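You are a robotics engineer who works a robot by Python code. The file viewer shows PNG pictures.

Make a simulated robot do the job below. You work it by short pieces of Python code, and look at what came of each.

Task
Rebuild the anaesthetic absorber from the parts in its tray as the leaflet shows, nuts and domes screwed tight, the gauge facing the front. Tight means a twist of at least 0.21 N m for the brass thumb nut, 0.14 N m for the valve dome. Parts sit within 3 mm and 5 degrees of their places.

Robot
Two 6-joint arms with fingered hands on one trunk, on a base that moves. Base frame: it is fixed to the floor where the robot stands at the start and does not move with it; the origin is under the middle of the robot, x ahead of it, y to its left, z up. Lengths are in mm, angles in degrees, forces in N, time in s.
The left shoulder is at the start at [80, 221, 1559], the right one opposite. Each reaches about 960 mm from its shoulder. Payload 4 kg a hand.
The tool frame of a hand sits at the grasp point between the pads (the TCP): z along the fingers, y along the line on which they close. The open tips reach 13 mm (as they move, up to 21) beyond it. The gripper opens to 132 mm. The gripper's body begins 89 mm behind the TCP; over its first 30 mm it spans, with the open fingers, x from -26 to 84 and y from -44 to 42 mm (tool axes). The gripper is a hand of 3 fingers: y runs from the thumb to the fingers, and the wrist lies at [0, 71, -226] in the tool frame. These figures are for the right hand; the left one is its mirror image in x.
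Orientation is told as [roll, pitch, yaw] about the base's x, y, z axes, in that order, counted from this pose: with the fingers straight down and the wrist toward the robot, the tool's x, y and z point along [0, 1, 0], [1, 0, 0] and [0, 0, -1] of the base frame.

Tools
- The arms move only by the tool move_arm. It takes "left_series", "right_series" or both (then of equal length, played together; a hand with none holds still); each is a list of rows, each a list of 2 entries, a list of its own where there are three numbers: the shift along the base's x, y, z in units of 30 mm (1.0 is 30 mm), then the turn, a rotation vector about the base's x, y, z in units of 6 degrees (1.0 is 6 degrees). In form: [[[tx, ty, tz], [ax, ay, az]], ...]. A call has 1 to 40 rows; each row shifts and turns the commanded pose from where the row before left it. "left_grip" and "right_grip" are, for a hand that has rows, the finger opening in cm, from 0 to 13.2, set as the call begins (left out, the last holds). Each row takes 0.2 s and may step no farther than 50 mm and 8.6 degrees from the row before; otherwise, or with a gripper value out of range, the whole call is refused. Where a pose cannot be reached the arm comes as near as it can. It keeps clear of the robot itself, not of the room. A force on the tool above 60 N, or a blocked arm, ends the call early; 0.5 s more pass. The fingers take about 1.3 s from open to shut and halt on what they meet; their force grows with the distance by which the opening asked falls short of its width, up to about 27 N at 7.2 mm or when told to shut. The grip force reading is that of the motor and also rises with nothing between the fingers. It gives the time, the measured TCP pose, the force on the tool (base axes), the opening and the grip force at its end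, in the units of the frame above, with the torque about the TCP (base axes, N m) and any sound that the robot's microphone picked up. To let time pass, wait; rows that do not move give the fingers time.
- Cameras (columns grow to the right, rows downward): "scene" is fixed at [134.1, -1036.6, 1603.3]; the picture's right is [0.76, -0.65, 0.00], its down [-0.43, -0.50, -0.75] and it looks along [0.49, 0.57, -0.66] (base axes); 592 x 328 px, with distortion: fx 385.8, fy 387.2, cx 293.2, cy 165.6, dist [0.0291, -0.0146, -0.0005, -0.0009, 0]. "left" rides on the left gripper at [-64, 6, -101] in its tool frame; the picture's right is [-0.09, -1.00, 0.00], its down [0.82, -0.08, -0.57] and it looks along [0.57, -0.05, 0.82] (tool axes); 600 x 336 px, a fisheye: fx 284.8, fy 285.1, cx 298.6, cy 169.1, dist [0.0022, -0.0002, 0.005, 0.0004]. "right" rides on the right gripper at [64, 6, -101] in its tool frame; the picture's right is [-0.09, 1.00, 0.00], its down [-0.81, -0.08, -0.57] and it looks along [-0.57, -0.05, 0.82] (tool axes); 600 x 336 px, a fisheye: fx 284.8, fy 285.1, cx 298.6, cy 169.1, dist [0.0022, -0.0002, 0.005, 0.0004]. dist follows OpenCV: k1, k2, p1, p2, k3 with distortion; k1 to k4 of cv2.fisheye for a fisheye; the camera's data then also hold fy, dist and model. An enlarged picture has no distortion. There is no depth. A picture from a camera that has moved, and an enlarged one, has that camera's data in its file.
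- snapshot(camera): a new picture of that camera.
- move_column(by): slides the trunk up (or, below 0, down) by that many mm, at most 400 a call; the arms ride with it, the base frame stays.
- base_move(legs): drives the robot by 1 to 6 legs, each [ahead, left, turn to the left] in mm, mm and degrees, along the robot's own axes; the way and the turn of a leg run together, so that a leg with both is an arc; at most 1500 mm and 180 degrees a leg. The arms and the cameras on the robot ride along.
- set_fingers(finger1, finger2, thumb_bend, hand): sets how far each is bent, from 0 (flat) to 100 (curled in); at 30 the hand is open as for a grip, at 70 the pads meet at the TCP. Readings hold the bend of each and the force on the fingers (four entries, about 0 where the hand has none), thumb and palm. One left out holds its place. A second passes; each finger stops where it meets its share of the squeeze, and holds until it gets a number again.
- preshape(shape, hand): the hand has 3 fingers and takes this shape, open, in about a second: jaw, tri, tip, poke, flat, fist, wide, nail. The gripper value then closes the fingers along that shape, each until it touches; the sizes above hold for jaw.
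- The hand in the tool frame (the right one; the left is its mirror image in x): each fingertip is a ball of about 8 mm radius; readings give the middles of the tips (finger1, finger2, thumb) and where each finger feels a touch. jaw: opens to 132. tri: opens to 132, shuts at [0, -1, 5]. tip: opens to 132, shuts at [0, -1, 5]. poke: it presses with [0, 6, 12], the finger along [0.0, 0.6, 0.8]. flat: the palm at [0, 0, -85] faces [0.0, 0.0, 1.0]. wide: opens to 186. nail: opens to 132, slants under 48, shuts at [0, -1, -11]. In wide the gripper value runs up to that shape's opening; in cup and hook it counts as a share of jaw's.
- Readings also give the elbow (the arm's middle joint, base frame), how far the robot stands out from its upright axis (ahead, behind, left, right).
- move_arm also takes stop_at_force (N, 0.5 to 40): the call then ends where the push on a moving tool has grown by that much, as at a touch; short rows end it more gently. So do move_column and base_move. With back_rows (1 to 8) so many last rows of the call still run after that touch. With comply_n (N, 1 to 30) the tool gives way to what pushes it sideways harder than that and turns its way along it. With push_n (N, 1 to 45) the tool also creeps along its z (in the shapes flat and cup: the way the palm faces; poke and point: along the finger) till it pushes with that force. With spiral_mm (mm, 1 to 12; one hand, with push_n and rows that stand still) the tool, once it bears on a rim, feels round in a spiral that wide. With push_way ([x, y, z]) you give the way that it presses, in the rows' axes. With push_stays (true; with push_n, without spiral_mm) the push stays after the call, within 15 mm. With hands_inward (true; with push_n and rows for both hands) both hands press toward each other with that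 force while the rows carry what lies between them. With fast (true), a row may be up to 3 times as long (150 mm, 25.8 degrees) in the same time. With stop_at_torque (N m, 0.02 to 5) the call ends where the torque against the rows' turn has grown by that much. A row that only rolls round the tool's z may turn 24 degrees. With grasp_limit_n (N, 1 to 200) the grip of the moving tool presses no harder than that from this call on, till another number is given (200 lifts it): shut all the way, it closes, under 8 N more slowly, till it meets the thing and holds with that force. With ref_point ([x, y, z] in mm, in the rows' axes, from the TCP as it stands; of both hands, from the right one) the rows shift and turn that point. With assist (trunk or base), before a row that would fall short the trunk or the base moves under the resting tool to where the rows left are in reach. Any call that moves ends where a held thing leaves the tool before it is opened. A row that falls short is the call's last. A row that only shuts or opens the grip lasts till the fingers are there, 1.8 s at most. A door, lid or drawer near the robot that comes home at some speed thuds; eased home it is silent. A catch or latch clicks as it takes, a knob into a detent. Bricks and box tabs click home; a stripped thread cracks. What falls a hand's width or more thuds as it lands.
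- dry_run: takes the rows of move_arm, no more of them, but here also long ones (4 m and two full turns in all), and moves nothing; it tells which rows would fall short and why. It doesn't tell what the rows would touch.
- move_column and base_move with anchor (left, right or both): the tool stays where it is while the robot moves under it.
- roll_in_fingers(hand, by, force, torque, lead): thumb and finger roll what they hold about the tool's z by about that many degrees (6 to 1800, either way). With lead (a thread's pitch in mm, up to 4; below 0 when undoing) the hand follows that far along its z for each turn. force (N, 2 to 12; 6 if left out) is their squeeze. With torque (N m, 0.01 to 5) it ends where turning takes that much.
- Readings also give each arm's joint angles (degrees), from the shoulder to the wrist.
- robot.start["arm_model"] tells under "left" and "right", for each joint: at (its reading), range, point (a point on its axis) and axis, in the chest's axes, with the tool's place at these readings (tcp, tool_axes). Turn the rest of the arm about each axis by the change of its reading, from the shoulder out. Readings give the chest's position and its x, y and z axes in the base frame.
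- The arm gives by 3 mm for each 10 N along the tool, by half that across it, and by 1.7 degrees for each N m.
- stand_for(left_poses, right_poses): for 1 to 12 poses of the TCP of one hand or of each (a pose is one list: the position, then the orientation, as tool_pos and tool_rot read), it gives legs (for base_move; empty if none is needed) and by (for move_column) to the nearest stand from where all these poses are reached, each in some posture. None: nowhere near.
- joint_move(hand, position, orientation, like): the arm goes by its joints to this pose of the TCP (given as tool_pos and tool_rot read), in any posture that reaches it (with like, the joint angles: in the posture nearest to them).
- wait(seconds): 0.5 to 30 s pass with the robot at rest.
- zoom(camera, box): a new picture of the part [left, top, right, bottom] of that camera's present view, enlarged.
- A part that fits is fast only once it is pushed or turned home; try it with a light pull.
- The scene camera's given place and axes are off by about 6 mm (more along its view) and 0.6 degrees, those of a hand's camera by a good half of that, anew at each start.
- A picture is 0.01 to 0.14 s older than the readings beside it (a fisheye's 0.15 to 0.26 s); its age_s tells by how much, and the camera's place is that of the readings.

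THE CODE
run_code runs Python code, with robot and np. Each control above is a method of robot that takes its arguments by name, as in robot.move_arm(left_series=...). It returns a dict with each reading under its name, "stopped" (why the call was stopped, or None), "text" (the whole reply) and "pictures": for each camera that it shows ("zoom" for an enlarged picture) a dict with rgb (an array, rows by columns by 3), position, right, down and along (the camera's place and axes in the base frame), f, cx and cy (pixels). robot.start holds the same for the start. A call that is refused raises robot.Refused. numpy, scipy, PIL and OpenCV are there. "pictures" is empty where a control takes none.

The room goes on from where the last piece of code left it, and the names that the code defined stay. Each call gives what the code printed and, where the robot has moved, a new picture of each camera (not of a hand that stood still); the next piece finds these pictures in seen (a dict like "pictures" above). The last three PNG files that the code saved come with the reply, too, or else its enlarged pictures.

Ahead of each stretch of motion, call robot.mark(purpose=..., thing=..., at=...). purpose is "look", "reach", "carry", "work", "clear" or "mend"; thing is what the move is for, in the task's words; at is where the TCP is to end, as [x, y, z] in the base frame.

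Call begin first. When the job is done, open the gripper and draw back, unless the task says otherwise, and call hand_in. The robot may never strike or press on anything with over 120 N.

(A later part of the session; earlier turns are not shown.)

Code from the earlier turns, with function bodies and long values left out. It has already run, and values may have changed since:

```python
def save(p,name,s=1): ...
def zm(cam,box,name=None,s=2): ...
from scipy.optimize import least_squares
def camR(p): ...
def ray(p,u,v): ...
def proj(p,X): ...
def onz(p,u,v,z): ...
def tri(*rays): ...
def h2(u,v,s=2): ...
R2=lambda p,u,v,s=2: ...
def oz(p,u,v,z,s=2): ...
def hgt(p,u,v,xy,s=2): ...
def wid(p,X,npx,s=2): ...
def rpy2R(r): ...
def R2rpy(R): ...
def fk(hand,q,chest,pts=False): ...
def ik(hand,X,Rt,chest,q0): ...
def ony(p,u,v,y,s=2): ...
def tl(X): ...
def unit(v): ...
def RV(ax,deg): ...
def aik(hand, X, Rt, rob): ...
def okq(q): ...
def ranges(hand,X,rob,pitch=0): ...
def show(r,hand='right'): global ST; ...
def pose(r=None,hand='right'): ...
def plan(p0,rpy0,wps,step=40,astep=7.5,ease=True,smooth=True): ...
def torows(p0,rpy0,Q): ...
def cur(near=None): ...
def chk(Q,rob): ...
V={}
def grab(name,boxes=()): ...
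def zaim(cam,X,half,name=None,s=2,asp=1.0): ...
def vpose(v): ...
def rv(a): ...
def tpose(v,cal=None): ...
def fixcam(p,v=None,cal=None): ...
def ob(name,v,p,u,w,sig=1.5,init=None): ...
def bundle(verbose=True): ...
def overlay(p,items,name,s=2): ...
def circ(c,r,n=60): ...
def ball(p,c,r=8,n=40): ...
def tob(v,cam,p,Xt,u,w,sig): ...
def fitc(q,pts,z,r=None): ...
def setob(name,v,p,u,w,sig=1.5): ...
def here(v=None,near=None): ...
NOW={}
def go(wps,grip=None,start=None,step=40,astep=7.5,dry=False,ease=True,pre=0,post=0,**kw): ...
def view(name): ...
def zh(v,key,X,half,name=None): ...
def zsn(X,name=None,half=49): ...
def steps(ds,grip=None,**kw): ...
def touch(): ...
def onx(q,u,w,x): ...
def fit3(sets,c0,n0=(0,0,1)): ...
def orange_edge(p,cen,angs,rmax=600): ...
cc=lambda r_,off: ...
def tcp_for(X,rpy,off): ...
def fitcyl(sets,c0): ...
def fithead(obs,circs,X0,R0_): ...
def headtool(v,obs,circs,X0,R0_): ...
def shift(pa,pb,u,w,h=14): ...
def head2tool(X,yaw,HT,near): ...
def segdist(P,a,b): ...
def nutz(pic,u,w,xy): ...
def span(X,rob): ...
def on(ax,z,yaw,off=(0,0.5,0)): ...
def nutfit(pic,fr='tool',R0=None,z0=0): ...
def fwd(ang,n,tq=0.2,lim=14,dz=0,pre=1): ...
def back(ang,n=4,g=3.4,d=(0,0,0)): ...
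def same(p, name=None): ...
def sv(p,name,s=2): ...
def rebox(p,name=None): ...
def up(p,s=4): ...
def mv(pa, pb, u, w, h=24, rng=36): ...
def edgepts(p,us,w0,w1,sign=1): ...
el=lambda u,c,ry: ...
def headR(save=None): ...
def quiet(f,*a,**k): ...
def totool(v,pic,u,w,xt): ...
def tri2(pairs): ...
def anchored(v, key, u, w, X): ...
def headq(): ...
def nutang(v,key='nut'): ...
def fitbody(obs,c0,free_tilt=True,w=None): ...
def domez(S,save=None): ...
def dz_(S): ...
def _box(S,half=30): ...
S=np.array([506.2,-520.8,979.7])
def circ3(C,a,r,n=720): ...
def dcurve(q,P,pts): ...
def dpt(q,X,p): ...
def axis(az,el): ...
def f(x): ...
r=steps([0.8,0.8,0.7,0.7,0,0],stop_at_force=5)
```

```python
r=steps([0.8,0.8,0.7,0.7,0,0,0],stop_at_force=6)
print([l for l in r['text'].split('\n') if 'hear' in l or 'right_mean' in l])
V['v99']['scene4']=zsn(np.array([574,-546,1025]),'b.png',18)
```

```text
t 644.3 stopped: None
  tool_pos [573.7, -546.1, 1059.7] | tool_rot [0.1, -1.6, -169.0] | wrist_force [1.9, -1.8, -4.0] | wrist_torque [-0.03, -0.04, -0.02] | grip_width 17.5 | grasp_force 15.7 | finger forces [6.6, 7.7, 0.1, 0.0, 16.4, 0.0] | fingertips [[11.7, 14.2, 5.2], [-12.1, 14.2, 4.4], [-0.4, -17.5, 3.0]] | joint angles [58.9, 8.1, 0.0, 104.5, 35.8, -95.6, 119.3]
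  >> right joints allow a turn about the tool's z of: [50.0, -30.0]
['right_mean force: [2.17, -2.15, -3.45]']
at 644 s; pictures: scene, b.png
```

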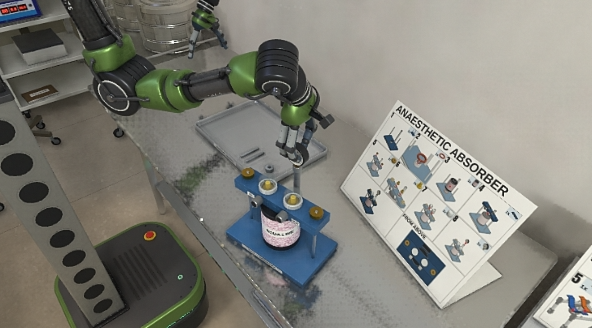

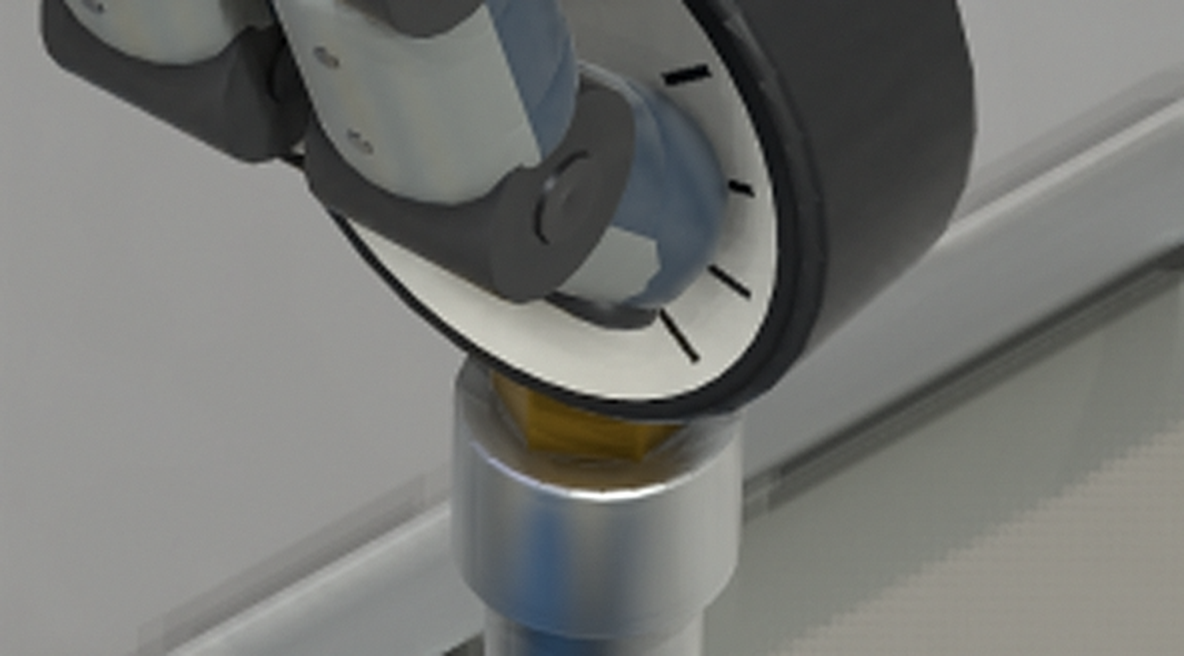

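```python
p0,r0=NOW['pose']; print(p0,r0)
W=[([574,-546,1105],[0,-1,-169]),([570,-556,1195],[0,0,-172])]
go(W,dry=True,pre=2)
```

```text
[ 573.9 -545.9 1060.6] [   0.1   -1.7 -169.2]
[ 574. -546. 1077.    0.   -1. -169.] [ 59.   9.   0. 106.  36. -98. 121.] 494 
[ 574. -546. 1111.    0.   -1. -169.] [  59.   11.    0.  109.   37. -102.  124.] 477 
[ 573. -548. 1145.    0.   -0. -170.] [  59.   13.    0.  112.   38. -106.  128.] 463 
[ 571. -553. 1178.    0.   -0. -171.] [  60.   16.    0.  115.   39. -109.  132.] 452 
[ 570. -556. 1195.    0.    0. -172.] [  60.   18.    0.  116.   40. -111.  134.] 447 
7 every row is in reach
right fingertips at the last pose, as now bent (base frame): [[557.0, -570.0, 1190.0], [554.0, -546.0, 1190.0], [586.0, -553.0, 1192.0]]
at 644 s; pictures: scene
```

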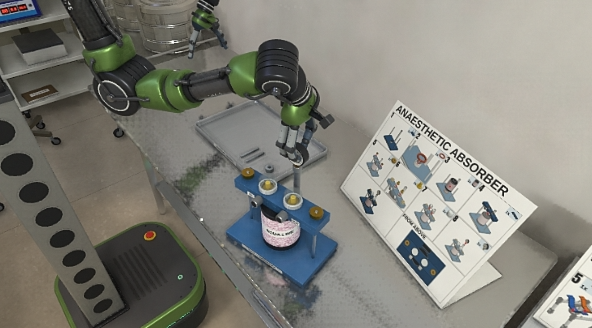

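```python
robot.mark(purpose='clear',thing='gauge',at=[570,-556,1195])
r=go(W,grip=8.0,pre=3)
print([l for l in r['text'].split('\n') if 'hear' in l])
view('v100'); zh('v100','top',np.array([540,-552,1000]),150,'a.png'); V['v100']['scene']=zsn(np.array([530,-556,935]),'b.png',130); V['v100']['scene2']=zsn(np.array([574,-546,1048]),'c.png',36)
```

```text
t 648.1 stopped: None
  tool_pos [569.7, -556.9, 1196.5] | tool_rot [0.1, 0.1, -172.0] | wrist_force [0.9, -0.1, 1.3] | wrist_torque [0.0, -0.01, 0.03] | grip_width 79.1 | grasp_force 0.0 | finger forces [0.0, 0.0, 0.0, 0.0, 0.0, 0.0] | fingertips [[12.3, 47.8, 4.7], [-11.3, 46.8, 4.8], [0.3, -49.4, 3.4]] | joint angles [60.9, 17.6, 0.0, 116.3, 40.2, -111.2, 133.9]
  >> right joints allow a turn about the tool's z of: [50.0, -10.0]
  cmd [ 570. -556. 1195.    0.    0. -172.]
[]
v100 pose [ 569.4 -556.5 1196.7] [   0.     0.1 -172. ]
at 648 s; pictures: scene, right, a.png, b.png, c.png
```

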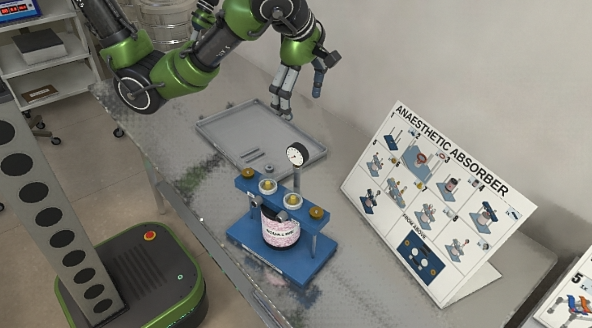

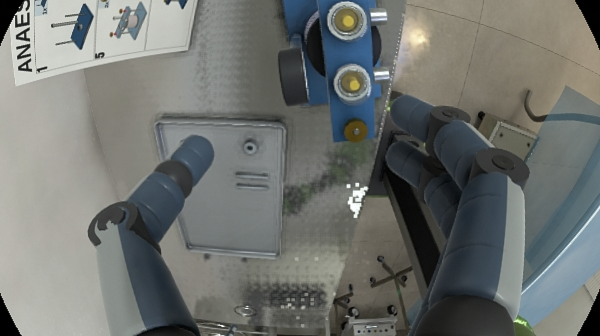

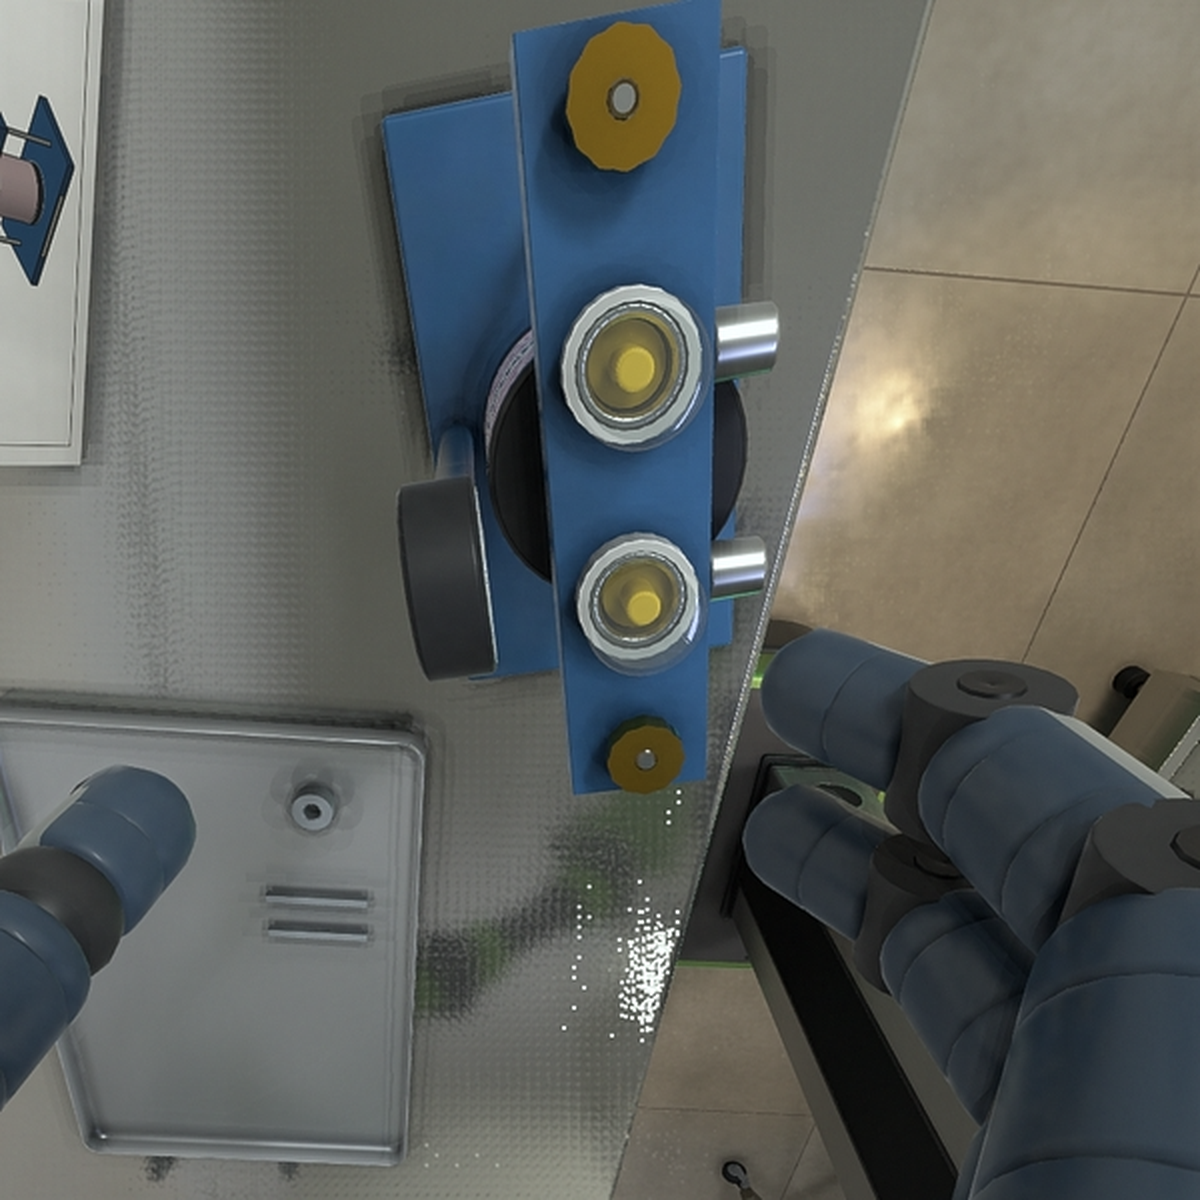

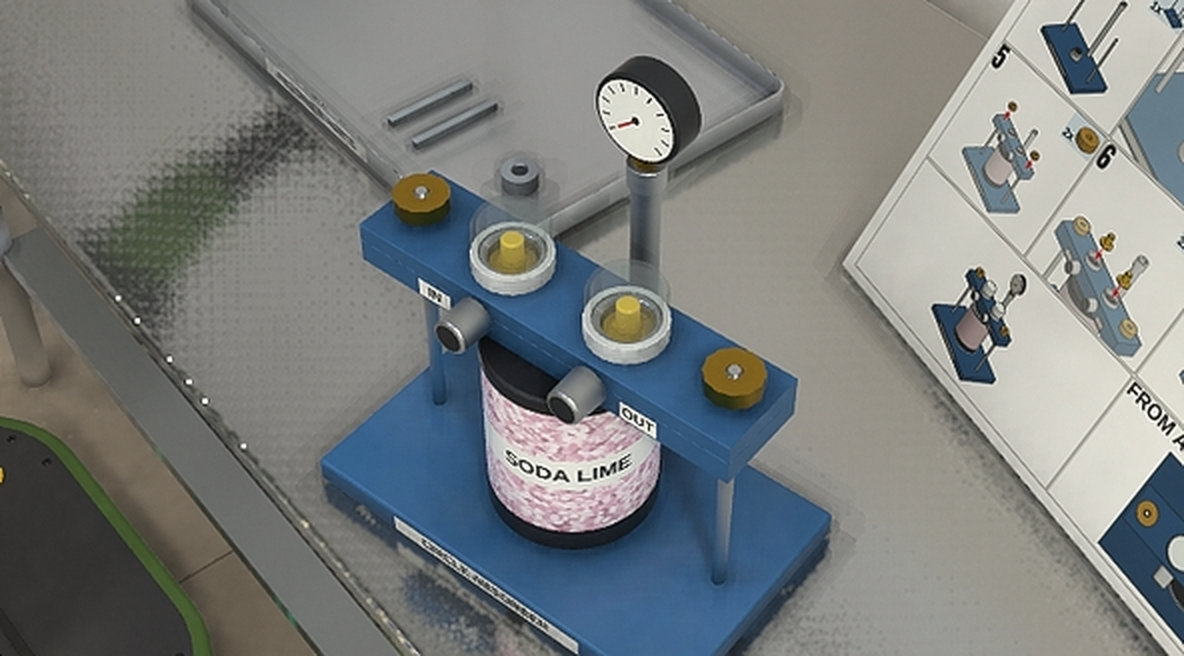

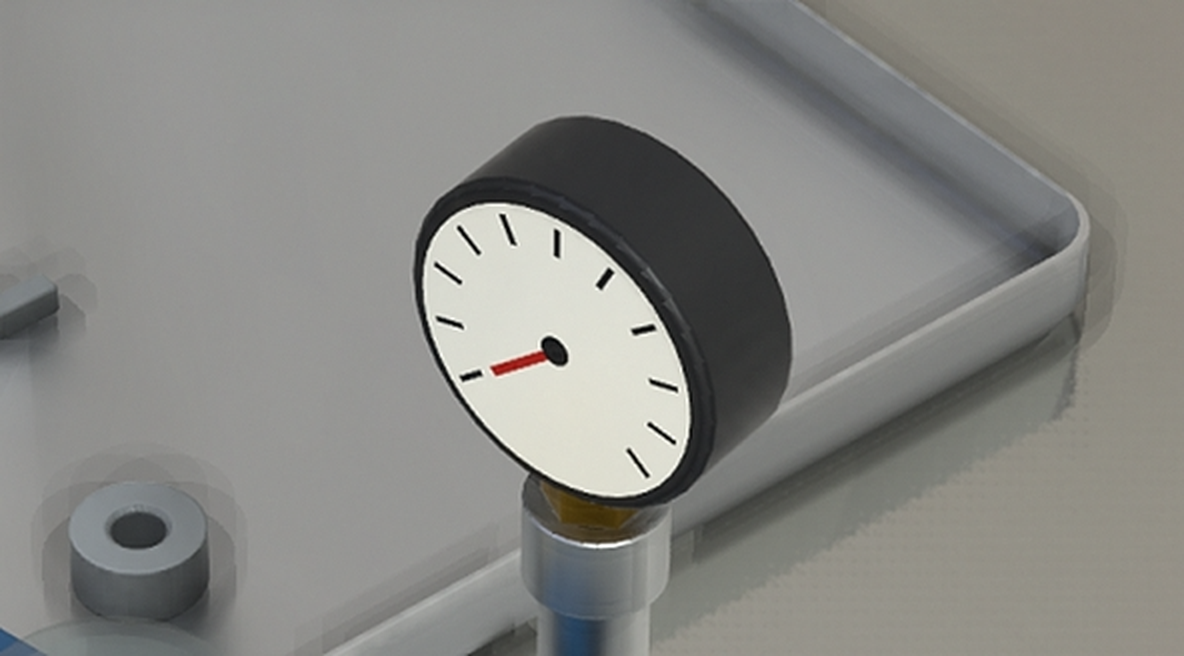

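```python
qt=fixcam(V['v100']['z']['top'],'v100'); qs5=fixcam(V['v100']['scene2'])
A=onz(qt,*h2(624,97),987.3); B=onz(qt,*h2(647,760),987.3); print('rods',A,B,np.degrees(np.arctan2(*(B-A)[1::-1]))+90)
sd5=[(497,203),(450,215),(424,275),(435,345),(480,420),(550,478),(620,497),(675,475),(692,415),(675,335),(630,265),(565,217)]
sb5=[(580,116),(660,143),(730,205),(778,290),(791,360)]
hd5=[(473,482),(484,560),(497,660)]
hb5=[(403,486),(429,678)]; hf5=[(468,477),(490,673)]
def f(x):
    C=x[:3]; a=axis(x[3],x[4]); R,h,hd_,rd=x[5:9]; D=np.r_[x[9:12]]
    return np.r_[dcurve(qt,circ3(C-a*h,a,R),hb5),dcurve(qt,circ3(C+a*h,a,R),hf5),
      dcurve(qs5,circ3(C+D+a*hd_,a,rd),sd5),dcurve(qs5,circ3(C+D-a*h,a,R),sb5),dpt(qs5,C+D+a*hd_,(554,351)),D*0.3,(x[5:9]-[26,8.5,10.5,23.3])*1.0]
s=least_squares(f,np.r_[574,-546,1054,191,0,26,8.5,11,23.3,0,0,0]); print(s.x.round(2),s.fun.round(2))
dz_(S); dz_(np.array([520.4,-593.4,979.7]))
zm('scene',[335,95,545,315],'a.png'); zm('scene',[390,225,455,295],'b.png'); zsn(np.array([515,-558,890]),'c.png',80)
```

```text
rods [ 531.9 -657.9  987.3] [ 493.1 -461.1  987.3] 191.15787030358644
[ 573.8 -546.7 1053.8  190.9    1.    25.9    8.4   10.1   23.2    0.1    0.    -0.3] [ 0.   0.1  0.2  0.1 -0.5  0.1 -0.1  0.  -0.1 -0.2 -0.2  0.2 -0.1  0.2  0.5  0.1  0.1 -0.1 -0.2 -0.3 -0.   0.3 -0.1  0.   0.  -0.1 -0.1 -0.1 -0.4
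 -0.1]
   dome bottom 971.35 0.52
   dome bottom 971.5 0.12
at 648 s; pictures: a.png, b.png, c.png
```

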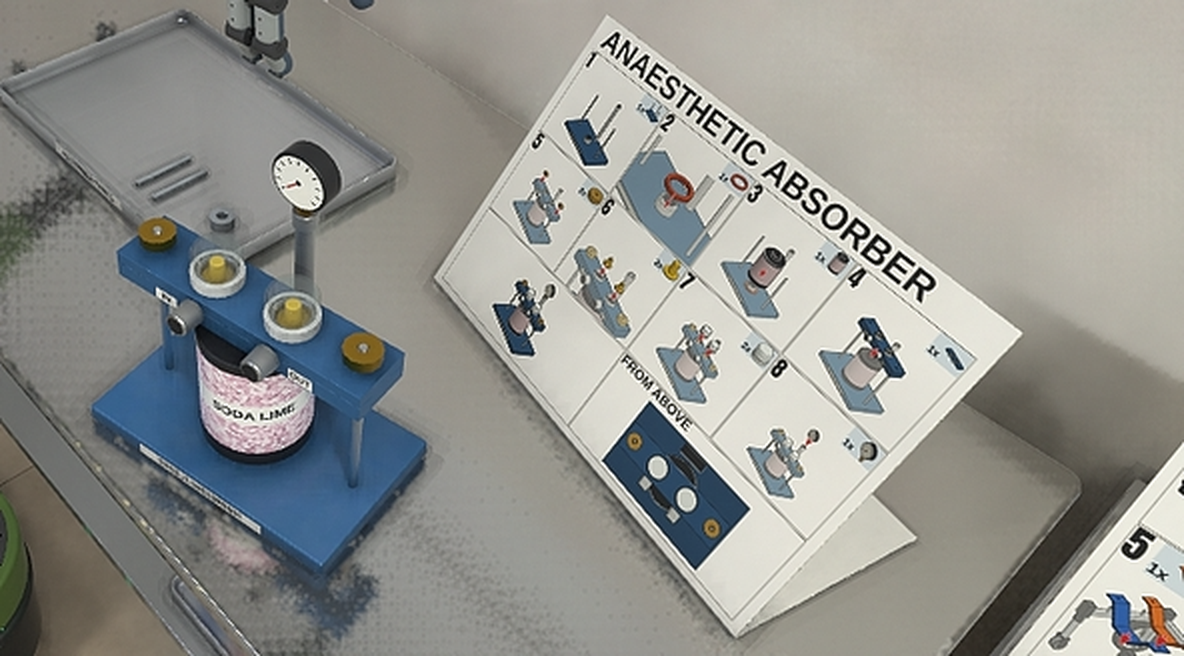

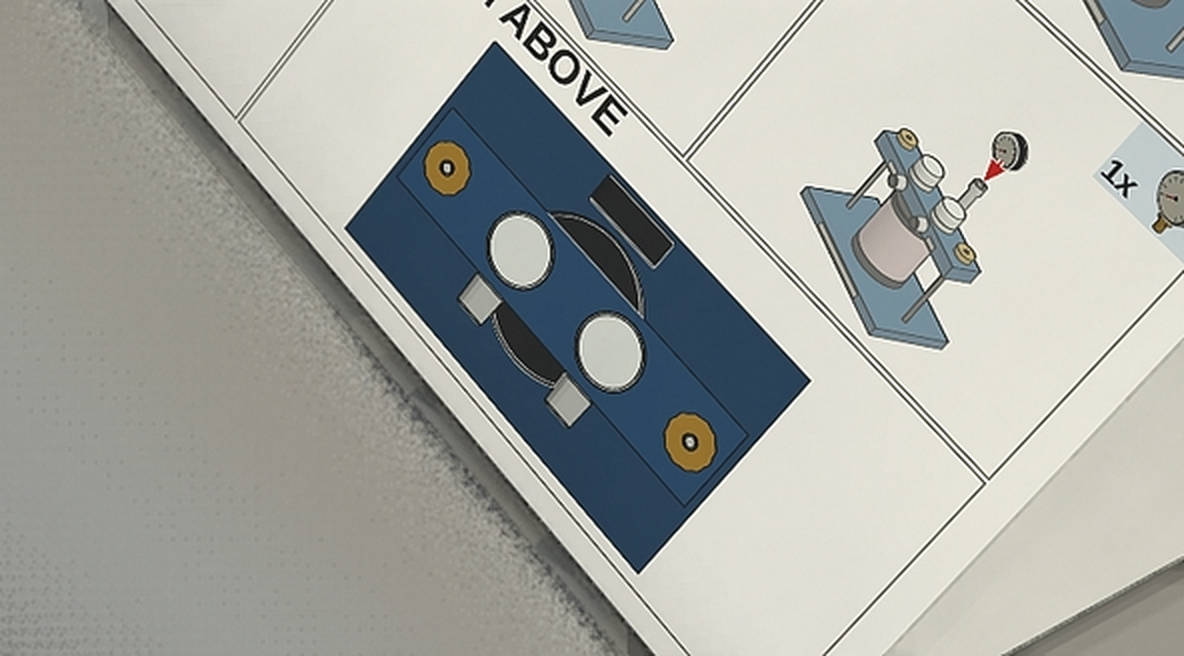

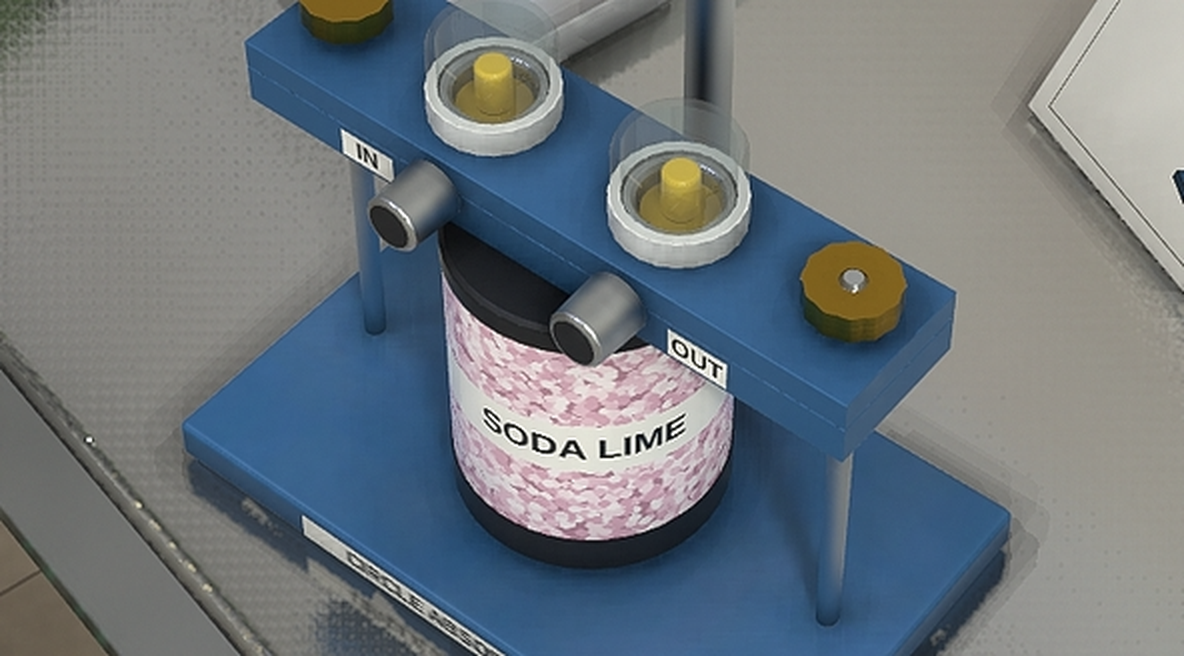

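Request:
hand_in()

```text
Handed in.
```

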